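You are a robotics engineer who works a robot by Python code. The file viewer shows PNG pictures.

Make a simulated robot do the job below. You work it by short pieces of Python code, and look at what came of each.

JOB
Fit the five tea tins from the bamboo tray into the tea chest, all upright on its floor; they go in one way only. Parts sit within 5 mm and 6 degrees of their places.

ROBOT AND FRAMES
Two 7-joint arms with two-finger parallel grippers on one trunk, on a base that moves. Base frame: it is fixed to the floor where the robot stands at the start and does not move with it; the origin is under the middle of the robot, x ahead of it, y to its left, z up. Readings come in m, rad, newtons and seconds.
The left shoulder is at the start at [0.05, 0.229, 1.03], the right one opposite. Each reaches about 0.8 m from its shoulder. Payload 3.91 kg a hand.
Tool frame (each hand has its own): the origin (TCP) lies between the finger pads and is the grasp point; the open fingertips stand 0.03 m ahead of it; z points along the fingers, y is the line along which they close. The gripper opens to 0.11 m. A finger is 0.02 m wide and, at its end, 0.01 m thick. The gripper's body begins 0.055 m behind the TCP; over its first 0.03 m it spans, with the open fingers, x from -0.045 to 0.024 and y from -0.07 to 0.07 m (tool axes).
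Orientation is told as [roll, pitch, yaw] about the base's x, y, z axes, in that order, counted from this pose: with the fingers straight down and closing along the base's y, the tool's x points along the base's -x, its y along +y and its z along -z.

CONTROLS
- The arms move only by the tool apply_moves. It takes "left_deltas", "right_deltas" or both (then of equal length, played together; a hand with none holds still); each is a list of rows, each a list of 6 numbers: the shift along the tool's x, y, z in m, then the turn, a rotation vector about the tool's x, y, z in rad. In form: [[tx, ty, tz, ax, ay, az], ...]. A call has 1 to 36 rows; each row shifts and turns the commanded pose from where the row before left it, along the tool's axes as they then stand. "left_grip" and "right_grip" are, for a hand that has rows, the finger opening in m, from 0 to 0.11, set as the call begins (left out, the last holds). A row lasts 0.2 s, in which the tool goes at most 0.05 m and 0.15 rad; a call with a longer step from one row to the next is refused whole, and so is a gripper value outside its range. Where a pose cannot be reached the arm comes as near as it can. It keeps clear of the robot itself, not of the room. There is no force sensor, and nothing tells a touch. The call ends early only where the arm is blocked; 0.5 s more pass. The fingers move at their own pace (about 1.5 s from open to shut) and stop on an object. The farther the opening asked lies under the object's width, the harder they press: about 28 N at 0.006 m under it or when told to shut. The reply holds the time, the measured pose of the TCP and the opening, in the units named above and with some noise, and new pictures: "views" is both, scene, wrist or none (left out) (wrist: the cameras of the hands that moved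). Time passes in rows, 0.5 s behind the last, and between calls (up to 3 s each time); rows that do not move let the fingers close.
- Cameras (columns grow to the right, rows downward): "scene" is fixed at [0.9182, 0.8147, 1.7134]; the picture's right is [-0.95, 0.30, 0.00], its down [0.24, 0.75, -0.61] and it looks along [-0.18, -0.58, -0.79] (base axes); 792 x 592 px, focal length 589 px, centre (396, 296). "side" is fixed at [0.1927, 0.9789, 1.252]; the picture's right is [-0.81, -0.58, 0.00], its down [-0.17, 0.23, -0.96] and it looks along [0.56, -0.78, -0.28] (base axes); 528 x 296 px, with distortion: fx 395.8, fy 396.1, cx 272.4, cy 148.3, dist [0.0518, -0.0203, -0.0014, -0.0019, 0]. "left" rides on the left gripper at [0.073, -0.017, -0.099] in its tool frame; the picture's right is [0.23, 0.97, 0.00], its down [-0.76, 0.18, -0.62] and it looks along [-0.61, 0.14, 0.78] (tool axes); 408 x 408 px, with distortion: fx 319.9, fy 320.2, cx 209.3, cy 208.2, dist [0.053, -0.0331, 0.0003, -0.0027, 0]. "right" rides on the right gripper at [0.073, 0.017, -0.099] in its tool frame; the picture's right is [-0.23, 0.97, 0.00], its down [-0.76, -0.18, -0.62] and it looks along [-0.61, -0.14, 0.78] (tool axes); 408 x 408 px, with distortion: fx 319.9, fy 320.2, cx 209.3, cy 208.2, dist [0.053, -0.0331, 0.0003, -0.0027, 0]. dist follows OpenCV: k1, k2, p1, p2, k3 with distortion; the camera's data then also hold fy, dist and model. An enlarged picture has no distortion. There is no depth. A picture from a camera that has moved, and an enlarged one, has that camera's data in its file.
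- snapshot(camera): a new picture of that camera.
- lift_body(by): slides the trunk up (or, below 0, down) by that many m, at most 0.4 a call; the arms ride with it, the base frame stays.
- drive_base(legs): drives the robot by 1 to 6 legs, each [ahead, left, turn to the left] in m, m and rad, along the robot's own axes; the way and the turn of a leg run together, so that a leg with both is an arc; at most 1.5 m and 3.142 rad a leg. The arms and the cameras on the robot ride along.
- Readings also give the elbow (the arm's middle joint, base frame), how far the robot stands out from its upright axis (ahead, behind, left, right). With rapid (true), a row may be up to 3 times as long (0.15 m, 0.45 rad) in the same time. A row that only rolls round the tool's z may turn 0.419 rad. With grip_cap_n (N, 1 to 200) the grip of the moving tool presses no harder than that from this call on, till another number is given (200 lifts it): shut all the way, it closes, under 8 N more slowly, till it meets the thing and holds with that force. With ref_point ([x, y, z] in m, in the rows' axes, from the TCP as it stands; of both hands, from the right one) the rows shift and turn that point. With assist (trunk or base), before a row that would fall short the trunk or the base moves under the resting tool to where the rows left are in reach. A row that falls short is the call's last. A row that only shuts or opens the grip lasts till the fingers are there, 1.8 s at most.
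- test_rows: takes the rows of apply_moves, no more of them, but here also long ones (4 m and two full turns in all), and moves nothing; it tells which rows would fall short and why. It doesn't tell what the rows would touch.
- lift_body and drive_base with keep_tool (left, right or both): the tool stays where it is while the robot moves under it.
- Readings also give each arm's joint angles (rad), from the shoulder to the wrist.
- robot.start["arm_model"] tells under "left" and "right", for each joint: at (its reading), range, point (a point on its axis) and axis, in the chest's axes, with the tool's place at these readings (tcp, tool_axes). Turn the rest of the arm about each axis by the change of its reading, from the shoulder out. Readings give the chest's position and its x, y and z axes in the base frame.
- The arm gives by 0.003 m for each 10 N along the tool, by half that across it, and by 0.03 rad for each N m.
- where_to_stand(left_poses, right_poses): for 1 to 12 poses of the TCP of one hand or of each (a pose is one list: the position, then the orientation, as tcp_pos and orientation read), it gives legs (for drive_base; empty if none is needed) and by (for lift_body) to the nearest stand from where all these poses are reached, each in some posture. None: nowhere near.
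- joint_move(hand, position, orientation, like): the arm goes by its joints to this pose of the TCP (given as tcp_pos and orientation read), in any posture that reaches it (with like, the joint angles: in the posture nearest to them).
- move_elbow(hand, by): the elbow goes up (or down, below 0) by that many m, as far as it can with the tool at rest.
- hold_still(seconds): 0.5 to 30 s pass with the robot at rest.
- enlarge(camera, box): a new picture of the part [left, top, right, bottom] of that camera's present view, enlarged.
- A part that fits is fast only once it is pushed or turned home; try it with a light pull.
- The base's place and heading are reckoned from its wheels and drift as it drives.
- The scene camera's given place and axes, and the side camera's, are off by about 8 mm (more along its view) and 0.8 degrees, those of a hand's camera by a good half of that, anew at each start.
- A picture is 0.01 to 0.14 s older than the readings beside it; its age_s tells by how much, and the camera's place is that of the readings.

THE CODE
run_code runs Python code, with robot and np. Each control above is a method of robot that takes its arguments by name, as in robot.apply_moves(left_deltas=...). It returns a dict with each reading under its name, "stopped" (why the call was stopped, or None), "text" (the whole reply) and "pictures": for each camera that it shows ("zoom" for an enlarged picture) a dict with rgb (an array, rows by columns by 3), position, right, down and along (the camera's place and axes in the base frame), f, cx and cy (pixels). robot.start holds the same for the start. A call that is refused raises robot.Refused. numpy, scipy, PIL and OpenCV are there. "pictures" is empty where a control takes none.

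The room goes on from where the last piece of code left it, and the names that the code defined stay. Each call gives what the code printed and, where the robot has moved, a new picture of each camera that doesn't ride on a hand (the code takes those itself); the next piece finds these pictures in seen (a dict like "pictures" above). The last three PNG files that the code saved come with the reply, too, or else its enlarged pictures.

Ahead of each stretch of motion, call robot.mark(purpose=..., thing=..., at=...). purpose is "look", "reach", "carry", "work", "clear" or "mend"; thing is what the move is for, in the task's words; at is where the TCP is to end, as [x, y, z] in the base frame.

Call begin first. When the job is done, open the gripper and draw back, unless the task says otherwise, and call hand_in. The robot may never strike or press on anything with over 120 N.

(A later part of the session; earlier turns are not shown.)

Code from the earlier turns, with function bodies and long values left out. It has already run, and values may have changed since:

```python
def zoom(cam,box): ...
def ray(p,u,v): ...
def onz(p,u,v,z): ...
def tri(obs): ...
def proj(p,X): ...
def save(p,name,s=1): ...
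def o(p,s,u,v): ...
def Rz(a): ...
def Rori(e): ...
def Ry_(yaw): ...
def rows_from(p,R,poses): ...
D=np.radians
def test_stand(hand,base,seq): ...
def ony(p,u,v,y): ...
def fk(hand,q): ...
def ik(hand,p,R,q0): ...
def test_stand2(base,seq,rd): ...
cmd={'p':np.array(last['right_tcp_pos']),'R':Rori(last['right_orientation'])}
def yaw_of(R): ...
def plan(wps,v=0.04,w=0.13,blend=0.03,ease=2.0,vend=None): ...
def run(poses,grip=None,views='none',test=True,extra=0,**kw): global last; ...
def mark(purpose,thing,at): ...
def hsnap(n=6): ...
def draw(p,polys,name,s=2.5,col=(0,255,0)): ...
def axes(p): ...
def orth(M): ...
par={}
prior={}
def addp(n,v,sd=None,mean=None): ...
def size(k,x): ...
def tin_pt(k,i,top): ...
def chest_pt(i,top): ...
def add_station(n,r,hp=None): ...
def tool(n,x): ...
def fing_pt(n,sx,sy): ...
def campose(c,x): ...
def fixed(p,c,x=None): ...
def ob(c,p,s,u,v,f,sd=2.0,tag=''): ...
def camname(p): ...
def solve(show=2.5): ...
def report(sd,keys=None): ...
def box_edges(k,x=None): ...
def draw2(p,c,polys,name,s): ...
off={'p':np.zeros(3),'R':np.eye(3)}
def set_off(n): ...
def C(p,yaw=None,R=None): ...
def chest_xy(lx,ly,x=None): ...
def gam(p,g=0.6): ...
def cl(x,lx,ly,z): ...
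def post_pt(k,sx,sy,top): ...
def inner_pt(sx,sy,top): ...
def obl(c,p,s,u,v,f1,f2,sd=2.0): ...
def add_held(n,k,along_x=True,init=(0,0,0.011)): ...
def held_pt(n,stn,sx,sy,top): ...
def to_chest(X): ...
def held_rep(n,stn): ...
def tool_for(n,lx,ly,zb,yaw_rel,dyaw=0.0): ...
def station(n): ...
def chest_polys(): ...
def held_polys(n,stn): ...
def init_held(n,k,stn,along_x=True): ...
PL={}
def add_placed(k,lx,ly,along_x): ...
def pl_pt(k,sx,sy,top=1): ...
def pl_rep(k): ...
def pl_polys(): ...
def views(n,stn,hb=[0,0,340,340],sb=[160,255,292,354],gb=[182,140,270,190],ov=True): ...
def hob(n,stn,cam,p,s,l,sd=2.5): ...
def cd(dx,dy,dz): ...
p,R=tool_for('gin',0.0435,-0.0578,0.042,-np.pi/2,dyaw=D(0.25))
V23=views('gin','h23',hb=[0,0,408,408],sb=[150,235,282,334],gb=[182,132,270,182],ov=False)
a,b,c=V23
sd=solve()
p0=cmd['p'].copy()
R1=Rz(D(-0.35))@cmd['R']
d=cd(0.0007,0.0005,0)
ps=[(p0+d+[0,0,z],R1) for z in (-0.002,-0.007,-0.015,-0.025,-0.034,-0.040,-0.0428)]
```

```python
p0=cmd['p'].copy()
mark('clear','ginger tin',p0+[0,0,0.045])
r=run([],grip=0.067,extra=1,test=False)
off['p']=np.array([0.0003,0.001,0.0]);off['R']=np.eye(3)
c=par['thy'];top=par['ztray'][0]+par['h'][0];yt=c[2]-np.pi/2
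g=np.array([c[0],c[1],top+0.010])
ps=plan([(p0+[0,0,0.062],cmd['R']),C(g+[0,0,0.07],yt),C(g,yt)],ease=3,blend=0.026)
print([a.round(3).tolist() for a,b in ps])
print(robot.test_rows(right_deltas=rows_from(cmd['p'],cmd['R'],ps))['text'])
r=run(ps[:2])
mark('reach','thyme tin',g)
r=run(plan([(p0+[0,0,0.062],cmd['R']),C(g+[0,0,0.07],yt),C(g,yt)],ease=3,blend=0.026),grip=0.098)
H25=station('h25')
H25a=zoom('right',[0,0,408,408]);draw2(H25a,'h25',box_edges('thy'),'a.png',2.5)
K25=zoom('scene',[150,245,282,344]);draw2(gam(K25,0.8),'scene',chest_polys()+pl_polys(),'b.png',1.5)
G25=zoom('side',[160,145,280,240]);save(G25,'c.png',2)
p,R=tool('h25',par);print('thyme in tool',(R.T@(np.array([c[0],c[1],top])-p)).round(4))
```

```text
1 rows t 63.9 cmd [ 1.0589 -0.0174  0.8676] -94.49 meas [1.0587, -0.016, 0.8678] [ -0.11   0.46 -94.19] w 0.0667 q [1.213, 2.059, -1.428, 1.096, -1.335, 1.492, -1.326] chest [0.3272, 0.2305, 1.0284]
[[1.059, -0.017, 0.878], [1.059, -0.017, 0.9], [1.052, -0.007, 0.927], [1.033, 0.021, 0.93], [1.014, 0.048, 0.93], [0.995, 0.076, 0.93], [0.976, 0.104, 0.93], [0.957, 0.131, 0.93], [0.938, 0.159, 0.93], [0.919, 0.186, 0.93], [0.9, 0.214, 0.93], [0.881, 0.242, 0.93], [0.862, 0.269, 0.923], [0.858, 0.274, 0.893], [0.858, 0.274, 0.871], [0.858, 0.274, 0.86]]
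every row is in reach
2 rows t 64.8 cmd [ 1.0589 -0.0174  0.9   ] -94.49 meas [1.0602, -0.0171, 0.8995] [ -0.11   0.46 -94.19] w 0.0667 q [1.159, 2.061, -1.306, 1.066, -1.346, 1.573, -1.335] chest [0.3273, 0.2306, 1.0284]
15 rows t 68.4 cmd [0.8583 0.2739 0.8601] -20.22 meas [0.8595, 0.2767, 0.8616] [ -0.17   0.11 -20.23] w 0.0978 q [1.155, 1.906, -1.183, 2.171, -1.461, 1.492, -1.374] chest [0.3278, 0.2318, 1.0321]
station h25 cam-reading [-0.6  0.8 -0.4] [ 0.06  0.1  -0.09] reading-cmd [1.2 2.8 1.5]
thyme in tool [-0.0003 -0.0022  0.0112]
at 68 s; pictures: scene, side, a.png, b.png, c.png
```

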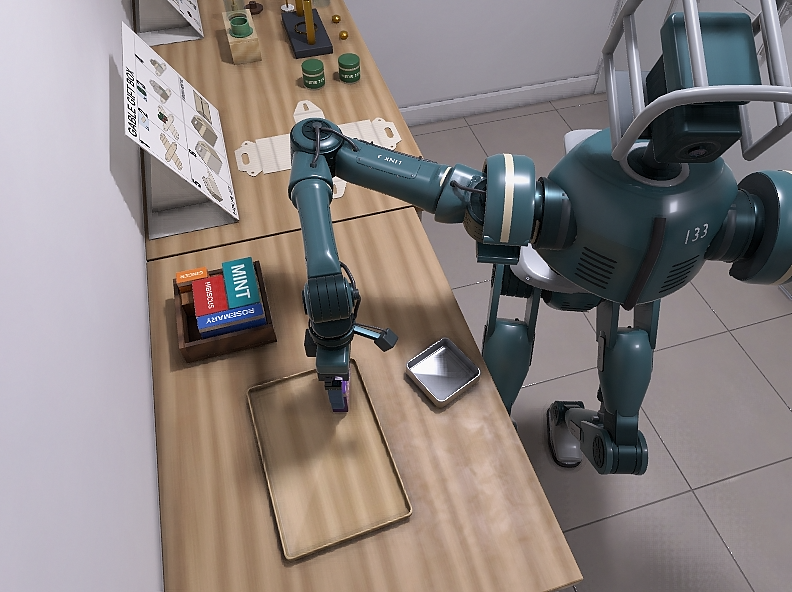

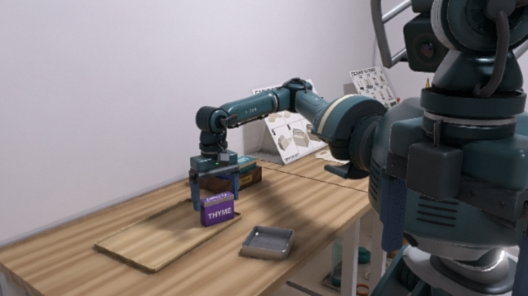

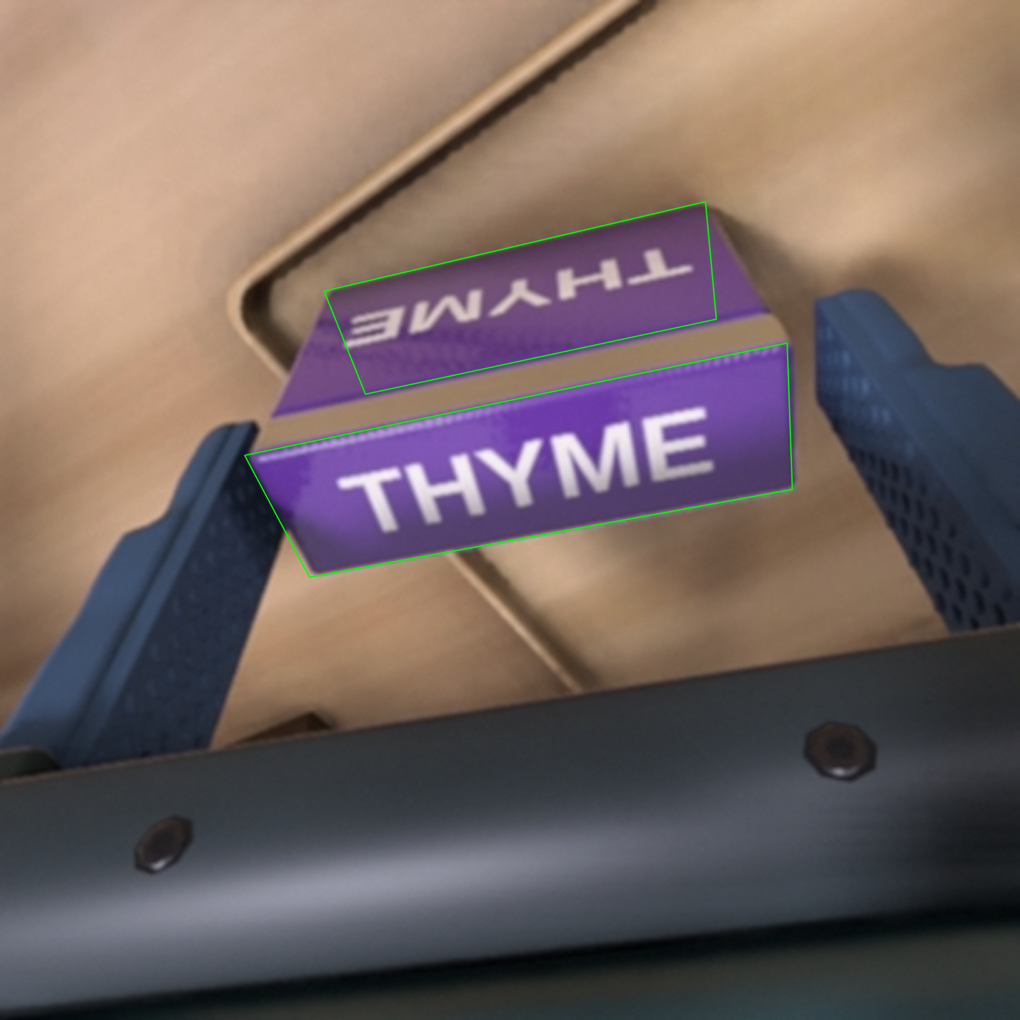

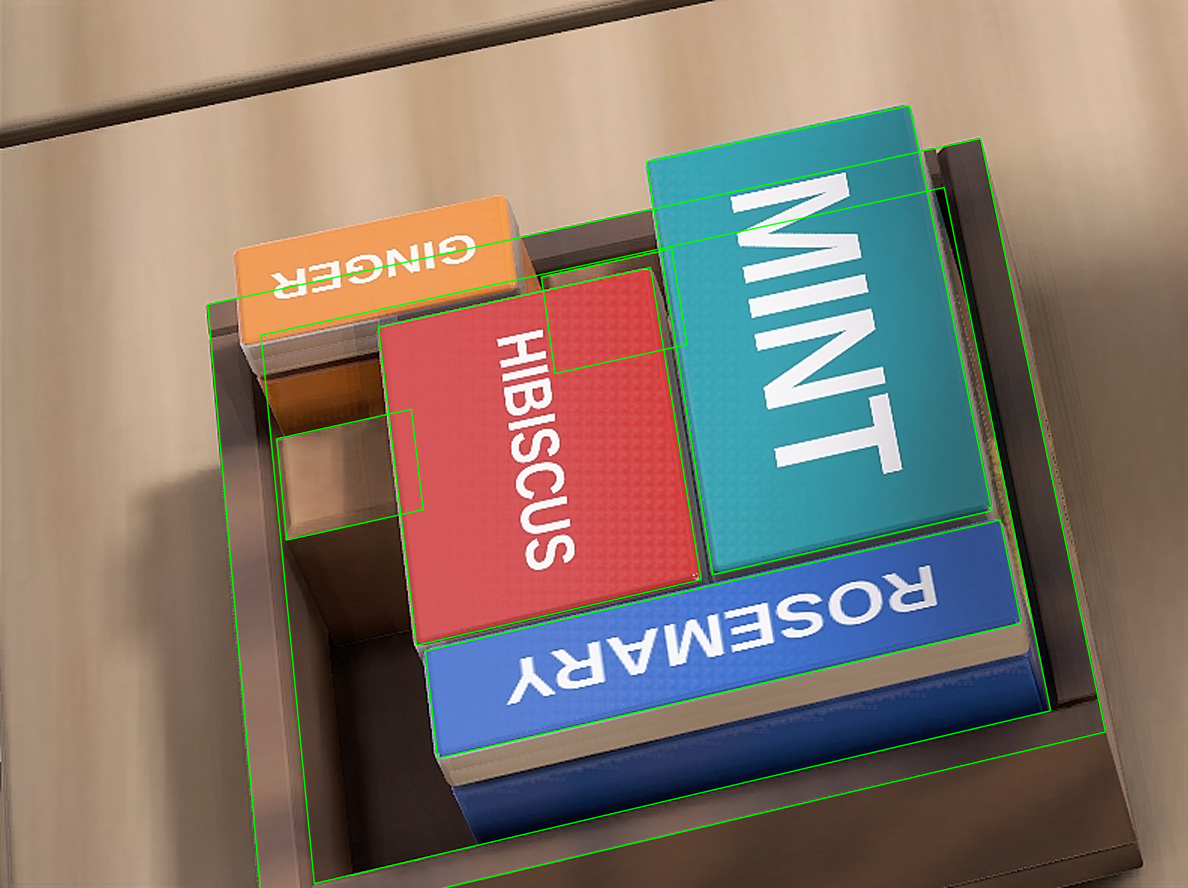

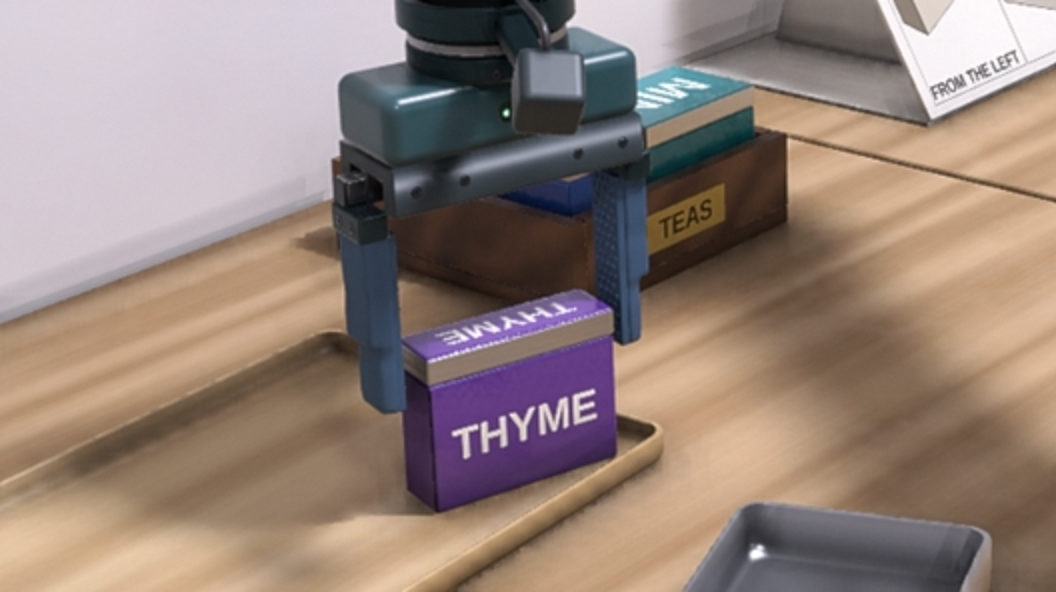

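```python
add_placed('gin',0.043,-0.057,True)
for s_,uv in [((1,-1),(232,250)),((-1,-1),(505,194)),((-1,1),(519,290)),((1,1),(242,347))]: ob('scene',K25,1.5,*uv,pl_pt('gin',*s_),2.5,'plg')
r=run([],grip=0.0,extra=1,test=False)
H26=station('h26');init_held('thy','thy','h26',along_x=False)
off['p']=np.array([0.0005,0.0018,-0.0005]);off['R']=np.eye(3)
p,R=tool_for('thy',0.0628,0.029,0.048,0)
mark('carry','thyme tin',tool_for('thy',0.058,0.029,0,0)[0])
p0=cmd['p'].copy()
ps=plan([(np.r_[p0[:2],0.964],cmd['R']),C(np.r_[p[0]+0.002,p[1],0.964],R=R),C(p,R=R)],ease=3,blend=0.022,v=0.035)
print([a.round(3).tolist() for a,b in ps])
r=run(ps)
H27=station('h27');held_rep('thy','h27')
V27=views('thy','h27',hb=[0,0,408,408],sb=[140,265,272,364],gb=[172,135,260,185],ov=False)
```

```text
1 rows t 69.7 cmd [0.8583 0.2739 0.8601] -20.22 meas [0.8595, 0.2768, 0.8617] [ -0.17   0.11 -20.23] w 0.0851 q [1.155, 1.906, -1.183, 2.169, -1.461, 1.492, -1.374] chest [0.3278, 0.2318, 1.0321]
station h26 cam-reading [-0.6  0.8 -0.3] [ 0.06  0.1  -0.11] reading-cmd [1.2 2.9 1.6]
held init [-0.0003  0.      0.0114]
[[0.858, 0.274, 0.87], [0.858, 0.274, 0.888], [0.858, 0.274, 0.917], [0.859, 0.273, 0.949], [0.878, 0.256, 0.964], [0.903, 0.234, 0.964], [0.927, 0.212, 0.964], [0.951, 0.189, 0.964], [0.976, 0.167, 0.964], [1.0, 0.145, 0.964], [1.025, 0.123, 0.964], [1.049, 0.101, 0.964], [1.073, 0.079, 0.964], [1.084, 0.068, 0.944], [1.084, 0.068, 0.925], [1.083, 0.068, 0.915]]
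16 rows t 73.3 cmd [1.0833 0.0681 0.9154] -3.52 meas [1.0836, 0.0681, 0.9161] [ 0.23 -0.06 -3.32] w 0.0851 q [1.035, 1.915, -1.077, 1.072, -1.408, 1.639, -2.747] chest [0.328, 0.232, 1.0294]
station h27 cam-reading [1.2 0.3 0.4] [-0.03  0.04 -0.11] reading-cmd [ 0.3 -0.   0.7]
top [[49.8, 69.7, 115.8], [50.0, -15.0, 115.4], [76.8, -14.9, 115.5], [76.6, 69.8, 115.8]] c [ 63.3  27.4 115.6]
bot [[49.8, 70.0, 49.5], [50.0, -14.7, 49.2], [76.8, -14.7, 49.2], [76.6, 70.1, 49.5]] c [63.3 27.7 49.4]
at 73 s; pictures: scene, side, a.png, b.png, c.png
```

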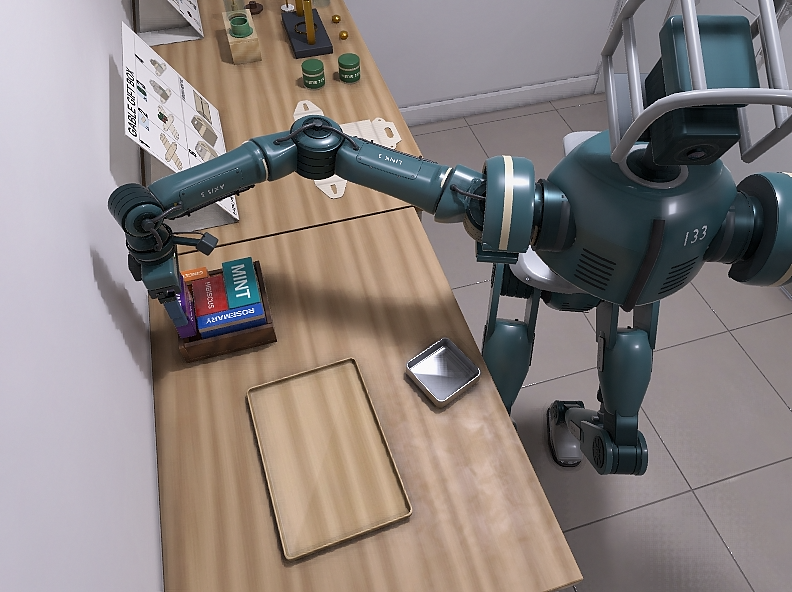

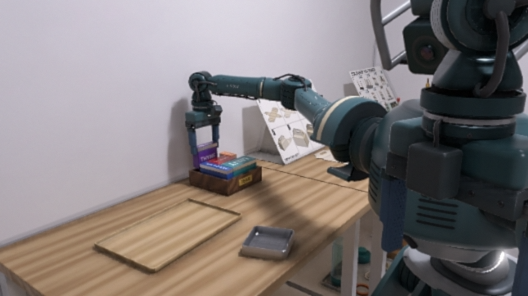

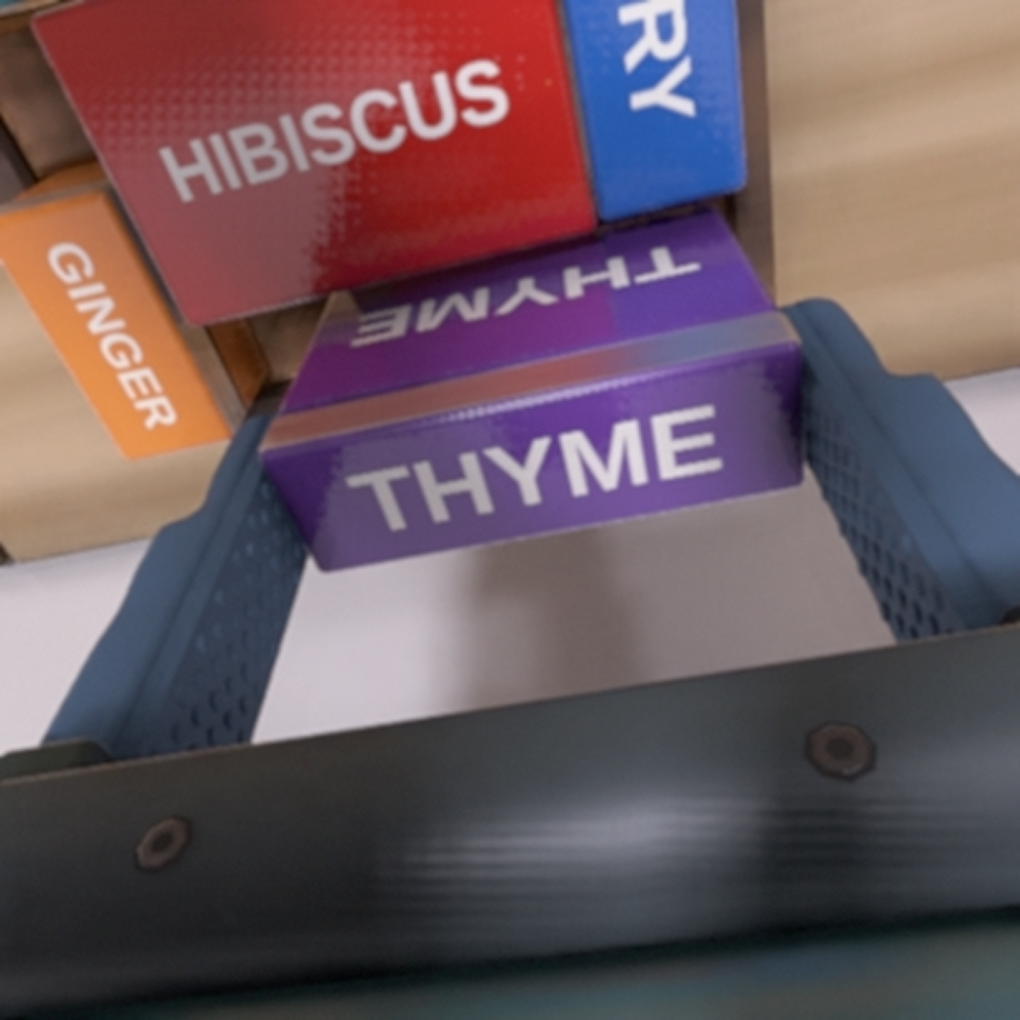

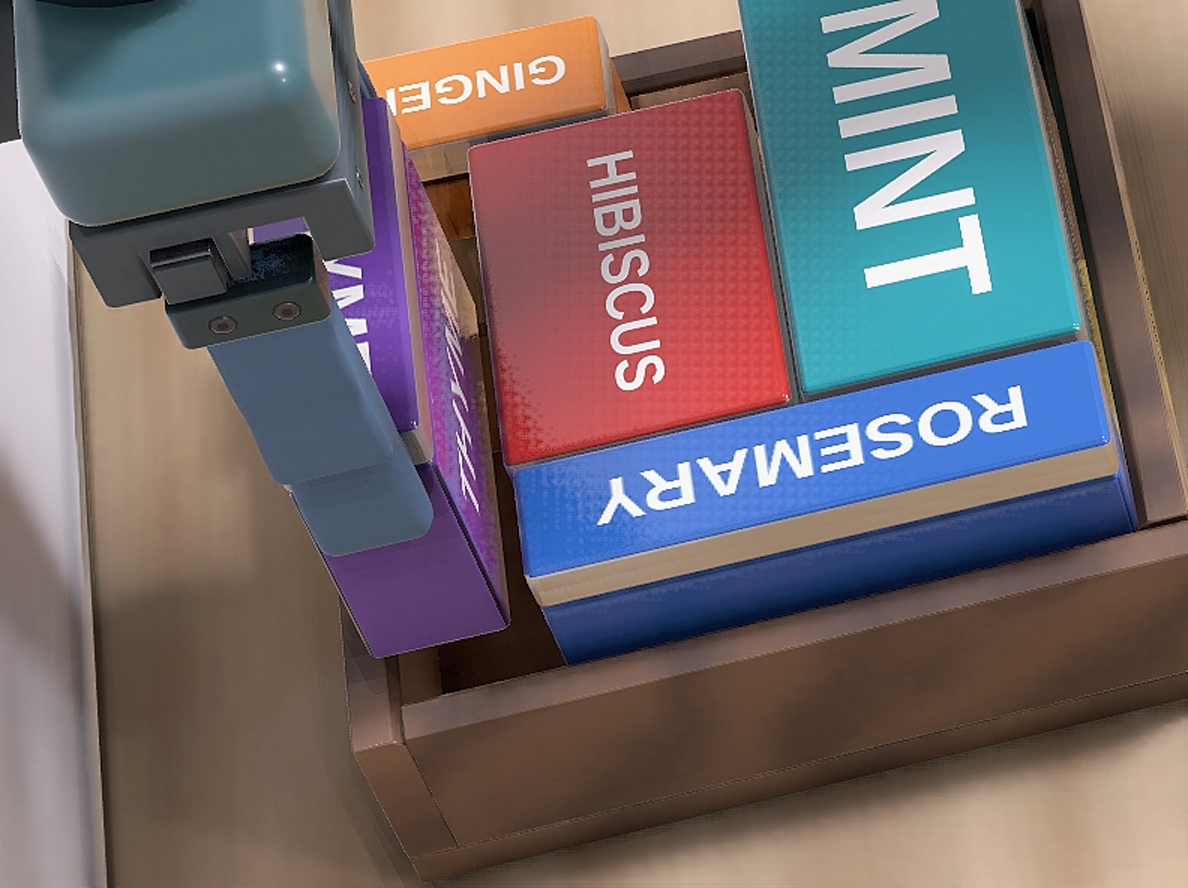

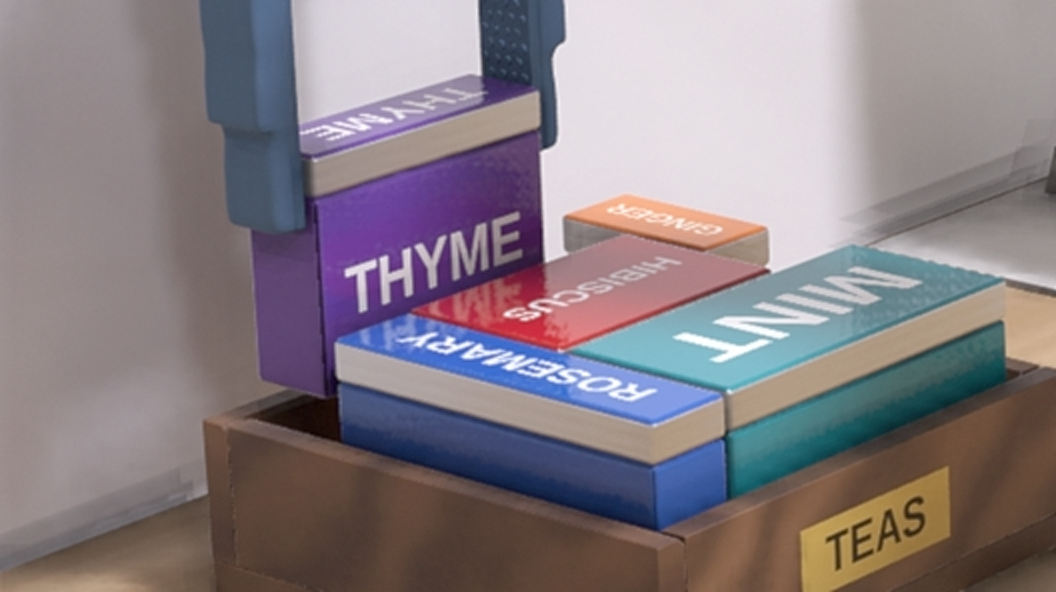

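```python
a,b,c=V27
hob('thy','h27','h27',a,2.5,[((1,-1,1),(258,453)),((1,1,1),(801,343)),((-1,1,1),(804,483)),((-1,-1,1),(321,573)),((1,1,0),(716,206))],3)
for uv,f in [((188,327),pl_pt('hib',1,-1)),((599,229),pl_pt('hib',1,1)),((30,15),pl_pt('hib',-1,-1)),((601,224),pl_pt('ros',1,-1)),((746,190),pl_pt('ros',1,1)),((127,460),pl_pt('gin',1,-1)),((234,439),pl_pt('gin',1,1)),((106,190),pl_pt('gin',-1,1))]: ob('h27',a,2.5,*uv,f,3,'h27 %s'%(uv,))
for uv in [(763,5),(775,300)]: obl('h27',a,2.5,*uv,chest_pt(2,1),chest_pt(3,1),2.5)
hob('thy','h27','scene',b,1.5,[((1,1,1),(419,431)),((1,-1,1),(386,97)),((1,1,0),(510,627)),((-1,1,0),(373,659))])
hob('thy','h27','side',c,2,[((1,1,1),(314,159)),((1,-1,1),(538,89)),((-1,-1,1),(474,73)),((1,1,0),(327,399)),((-1,1,0),(261,379))])
prior['st_h27']=(np.zeros(6),np.array([0.0008]*3+[D(0.15)]*3))
sd=solve();report(sd,['st_h27','held_thy']);held_rep('thy','h27');[pl_rep(k) for k in PL];set_off('h27')
```

```text
rms 0.54 []
st_h27 [-0.0014 -0.0005 -0.0008 -0.0001  0.0008  0.0012] +- [0.0005 0.0004 0.0005 0.0024 0.0025 0.0022]
held_thy [-0.0005  0.      0.0115  0.0054 -0.0037  0.0074] +- [0.0004 0.0003 0.0008 0.0058 0.0064 0.0054]
top [[48.8, 69.0, 114.2], [48.5, -15.8, 114.4], [75.2, -15.9, 114.5], [75.6, 68.9, 114.3]] c [ 62.   26.6 114.3]
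bot [[49.0, 68.9, 48.0], [48.7, -15.9, 48.1], [75.5, -16.0, 48.2], [75.8, 68.8, 48.1]] c [62.2 26.4 48.1]
ros c [-15.3  58.5] yaw -0.04 [[41.6, 45.1], [-72.2, 45.2], [-72.2, 72.0], [41.6, 71.9]]
hib c [15.2  0.9] yaw 0.19 [[43.2, -41.4], [-12.6, -41.6], [-12.9, 43.2], [42.9, 43.4]]
min c [-43.  -14.4] yaw 0.08 [[-15.0, -71.2], [-70.8, -71.3], [-71.0, 42.5], [-15.2, 42.6]]
gin c [ 42.6 -57.3] yaw -0.51 [[70.4, -70.9], [14.6, -70.4], [14.8, -43.7], [70.6, -44.2]]
off mm [-0.5 -0.4  0.1] deg [ 0.2  -0.    0.22]
at 73 s; pictures: none, as the robot has not moved
```

```python
p,R=tool_for('thy',0.0581,0.0288,0.042,0)
r=run(plan([C(p,R=R)],v=0.01))
H28=station('h28');held_rep('thy','h28')
V28=views('thy','h28',hb=[0,0,408,408],sb=[140,265,272,364],gb=[172,135,260,185],ov=False)
```

```text
3 rows t 74.2 cmd [1.0796 0.0705 0.9093] -3.29 meas [1.0797, 0.0717, 0.9109] [ 0.23  0.   -3.55] w 0.0851 q [1.042, 1.923, -1.101, 1.101, -1.396, 1.62, -2.728] chest [0.328, 0.232, 1.0294]
station h28 cam-reading [ 1.3 -0.3 -0.2] [0.01 0.11 0.02] reading-cmd [0.1 1.2 1.6]
top [[46.2, 72.8, 109.5], [45.5, -12.0, 109.7], [72.3, -12.2, 109.7], [73.0, 72.6, 109.6]] c [ 59.3  30.3 109.6]
bot [[46.4, 72.7, 43.3], [45.7, -12.1, 43.4], [72.5, -12.3, 43.5], [73.2, 72.5, 43.4]] c [59.5 30.2 43.4]
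at 74 s; pictures: scene, side, a.png, b.png, c.png
```

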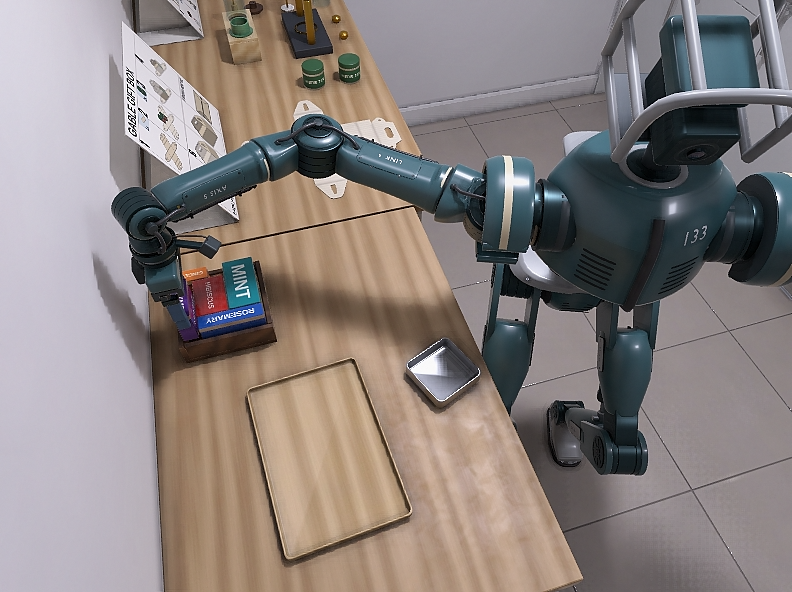

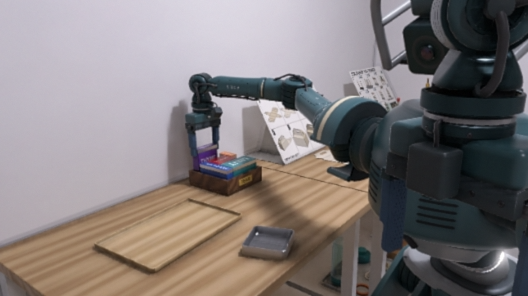

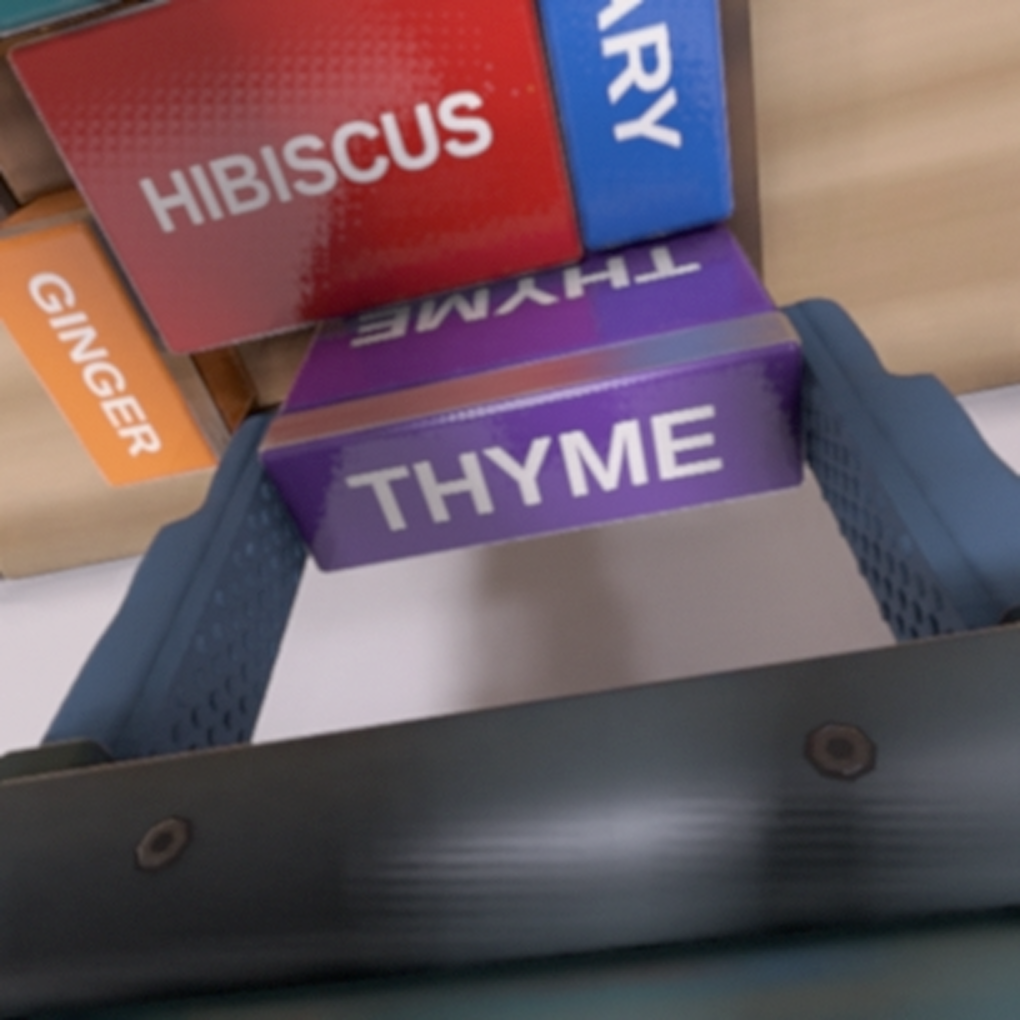

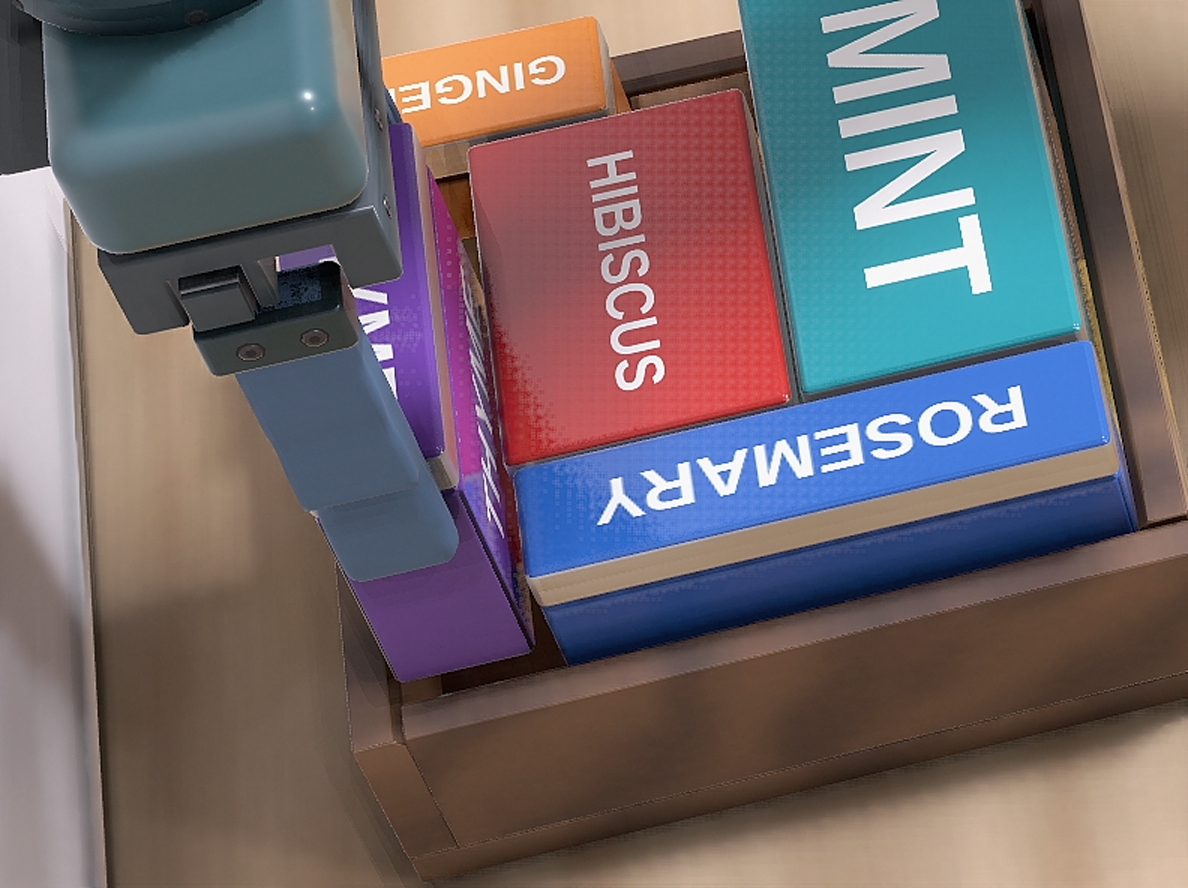

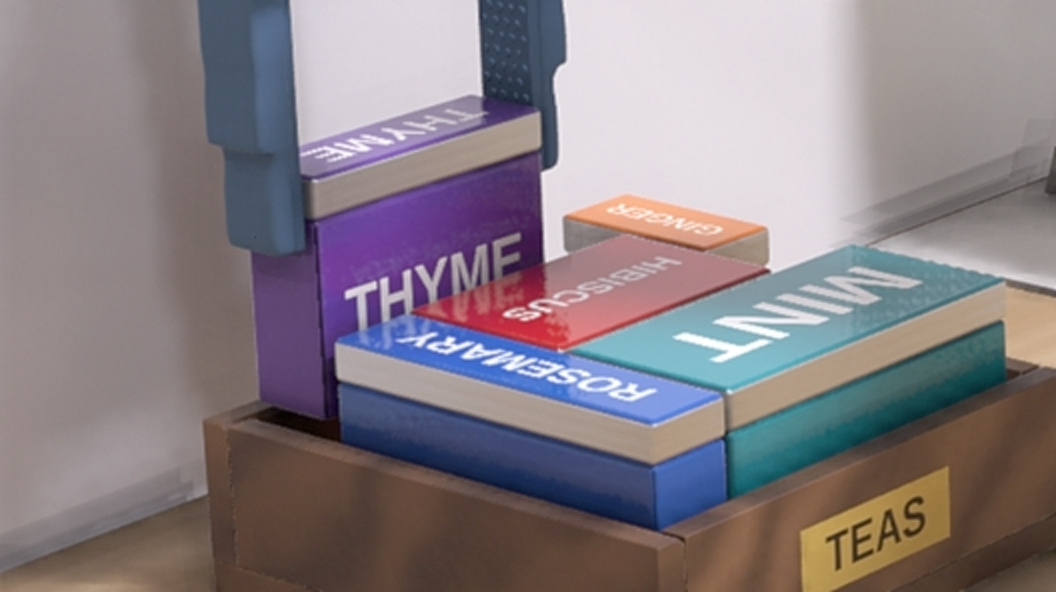

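```python
a,b,c=V28
for uv,f in [((170,357),pl_pt('hib',1,-1)),((584,258),pl_pt('hib',1,1)),((6,50),pl_pt('hib',-1,-1)),((587,254),pl_pt('ros',1,-1)),((734,218),pl_pt('ros',1,1)),((110,487),pl_pt('gin',1,-1)),((87,221),pl_pt('gin',-1,1))]: ob('h28',a,2.5,*uv,f,3,'h28 %s'%(uv,))
for uv in [(750,5),(763,280)]: obl('h28',a,2.5,*uv,chest_pt(2,1),chest_pt(3,1),2.5)
hob('thy','h28','scene',b,1.5,[((1,1,1),(445,457)),((1,-1,1),(411,122)),((1,1,0),(535,651)),((-1,1,0),(398,683))])
hob('thy','h28','side',c,2,[((1,1,1),(314,181)),((1,-1,1),(540,110)),((-1,-1,1),(476,94)),((1,1,0),(327,421)),((-1,1,0),(260,401))])
prior['st_h28']=(np.zeros(6),np.array([0.0008]*3+[D(0.15)]*3))
sd=solve();report(sd,['st_h28','held_thy']);held_rep('thy','h28');set_off('h28')
```

```text
rms 0.54 []
st_h28 [-0.0003 -0.0002 -0.0003  0.0006 -0.      0.0013] +- [0.0004 0.0004 0.0004 0.0023 0.0024 0.0021]
held_thy [-0.0003  0.      0.0112  0.0055 -0.0031  0.0072] +- [0.0004 0.0003 0.0007 0.0044 0.005  0.0043]
top [[45.7, 72.5, 109.5], [45.1, -12.3, 109.5], [71.9, -12.5, 109.6], [72.4, 72.3, 109.5]] c [ 58.8  30.  109.5]
bot [[45.8, 72.5, 43.2], [45.2, -12.3, 43.3], [72.0, -12.5, 43.3], [72.6, 72.3, 43.3]] c [58.9 30.  43.3]
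off mm [0.4 0.9 1.2] deg [ 0.15 -0.16 -0.18]
at 74 s; pictures: none, as the robot has not moved
```

```python
p0=cmd['p'].copy();R1=Rz(D(0.3))@cmd['R']
d=cd(-0.0007,-0.0010,0)
ps=[(p0+d+[0,0,z],R1) for z in (-0.002,-0.007,-0.015,-0.025,-0.034,-0.040,-0.0432)]
r=run(ps)
H29=station('h29');held_rep('thy','h29')
V29=views('thy','h29',hb=[0,0,408,408],sb=[150,265,282,364],gb=[180,140,268,190])
```

```text
7 rows t 76.0 cmd [1.0789 0.0696 0.8661] -2.99 meas [1.0792, 0.0708, 0.8664] [ 0.11  0.   -2.98] w 0.0851 q [1.059, 1.929, -1.264, 1.143, -1.339, 1.484, -2.731] chest [0.3277, 0.2321, 1.0294]
station h29 cam-reading [-1.8 -1.1  1.4] [-0.12  0.07  0.07] reading-cmd [0.3 1.2 0.3]
top [[43.7, 71.1, 65.9], [43.9, -13.7, 66.3], [70.6, -13.6, 66.3], [70.4, 71.2, 66.0]] c [57.1 28.7 66.1]
bot [[43.8, 70.8, -0.4], [44.0, -14.0, 0.0], [70.8, -13.9, 0.1], [70.6, 70.9, -0.3]] c [57.3 28.4 -0.1]
at 76 s; pictures: scene, side, a.png, b.png, c.png
```

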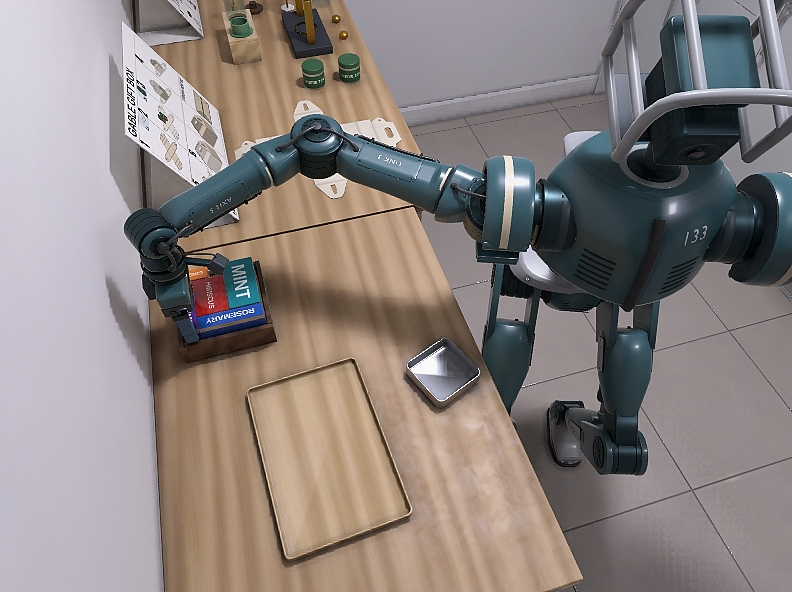

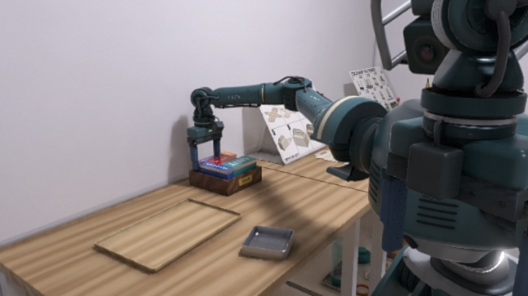

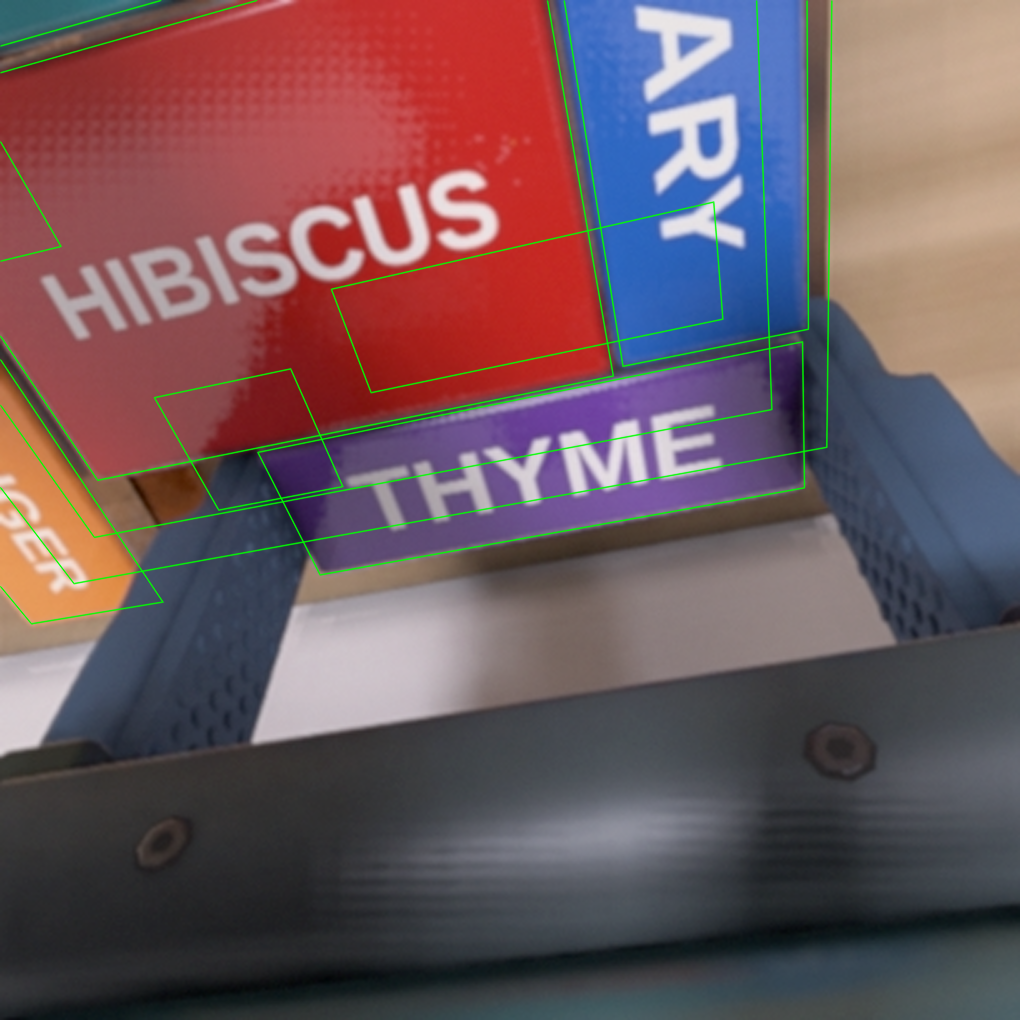

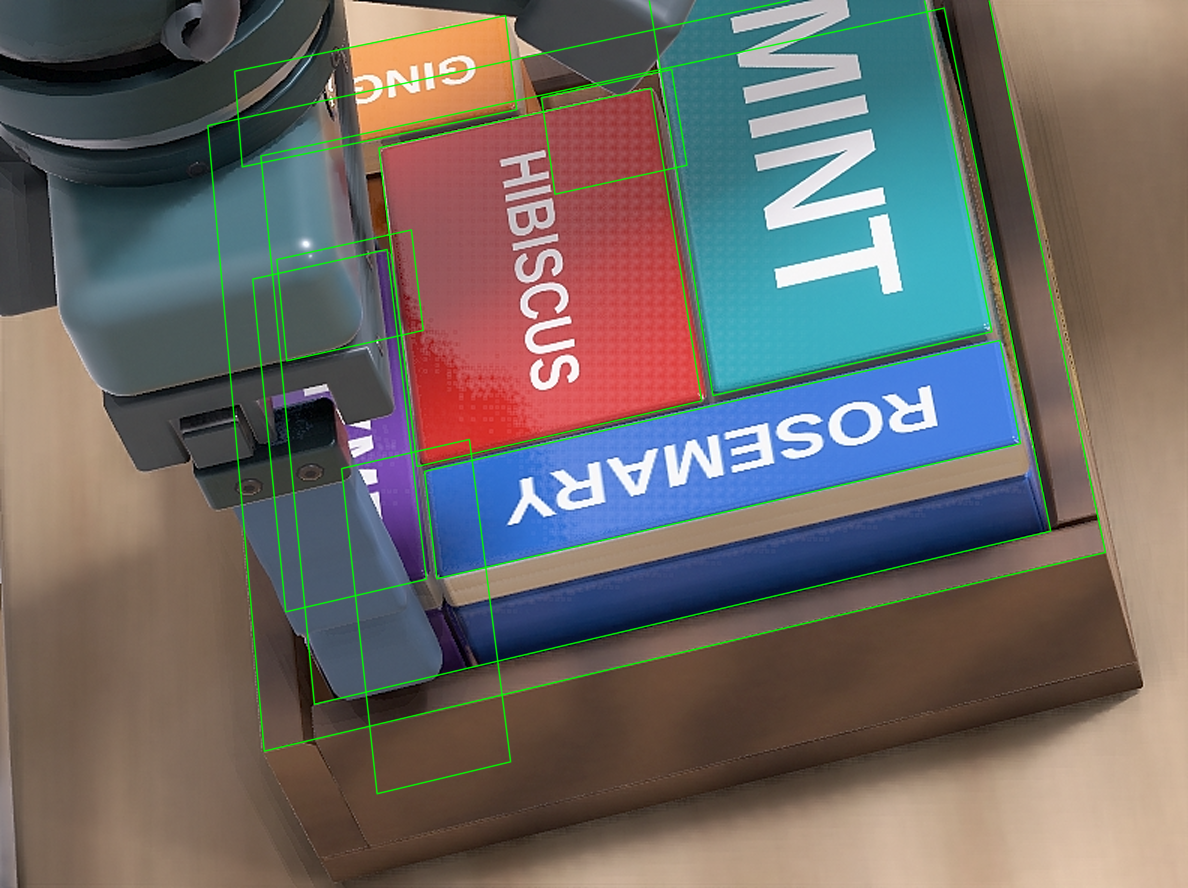

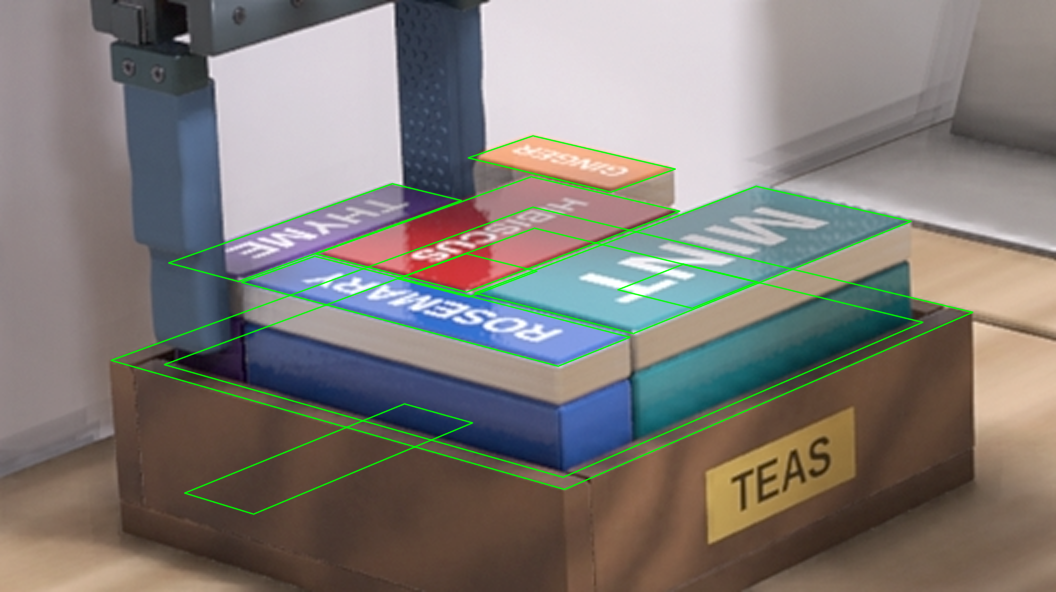

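```python
p0=cmd['p'].copy();end=np.array([0.87,0.13,1.0])
mark('clear','thyme tin',end)
r=run([],grip=0.098,extra=1,test=False)
r=run(plan([(p0+[0,0,0.075],cmd['R']),(end,Ry_(D(-15)))],ease=3,blend=0.028))
Kf=zoom('scene',[150,250,302,364]);save(gam(Kf,0.8),'a.png',1.5)
Gf=zoom('side',[180,145,268,195]);save(gam(Gf,0.8),'b.png',2)
```

```text
1 rows t 76.6 cmd [1.0789 0.0696 0.8661] -2.99 meas [1.0784, 0.0708, 0.8658] [ 0.    0.   -2.98] w 0.0978 q [1.059, 1.929, -1.265, 1.145, -1.339, 1.482, -2.73] chest [0.3278, 0.232, 1.0293]
10 rows t 79.0 cmd [0.87 0.13 1.  ] -15.0 meas [0.8698, 0.1298, 1.0016] [ -0.17  -0.11 -14.95] w 0.0978 q [1.206, 2.367, -0.92, 2.033, -1.159, 1.789, -1.953] chest [0.3262, 0.2321, 1.0303]
at 79 s; pictures: scene, side, a.png, b.png
```

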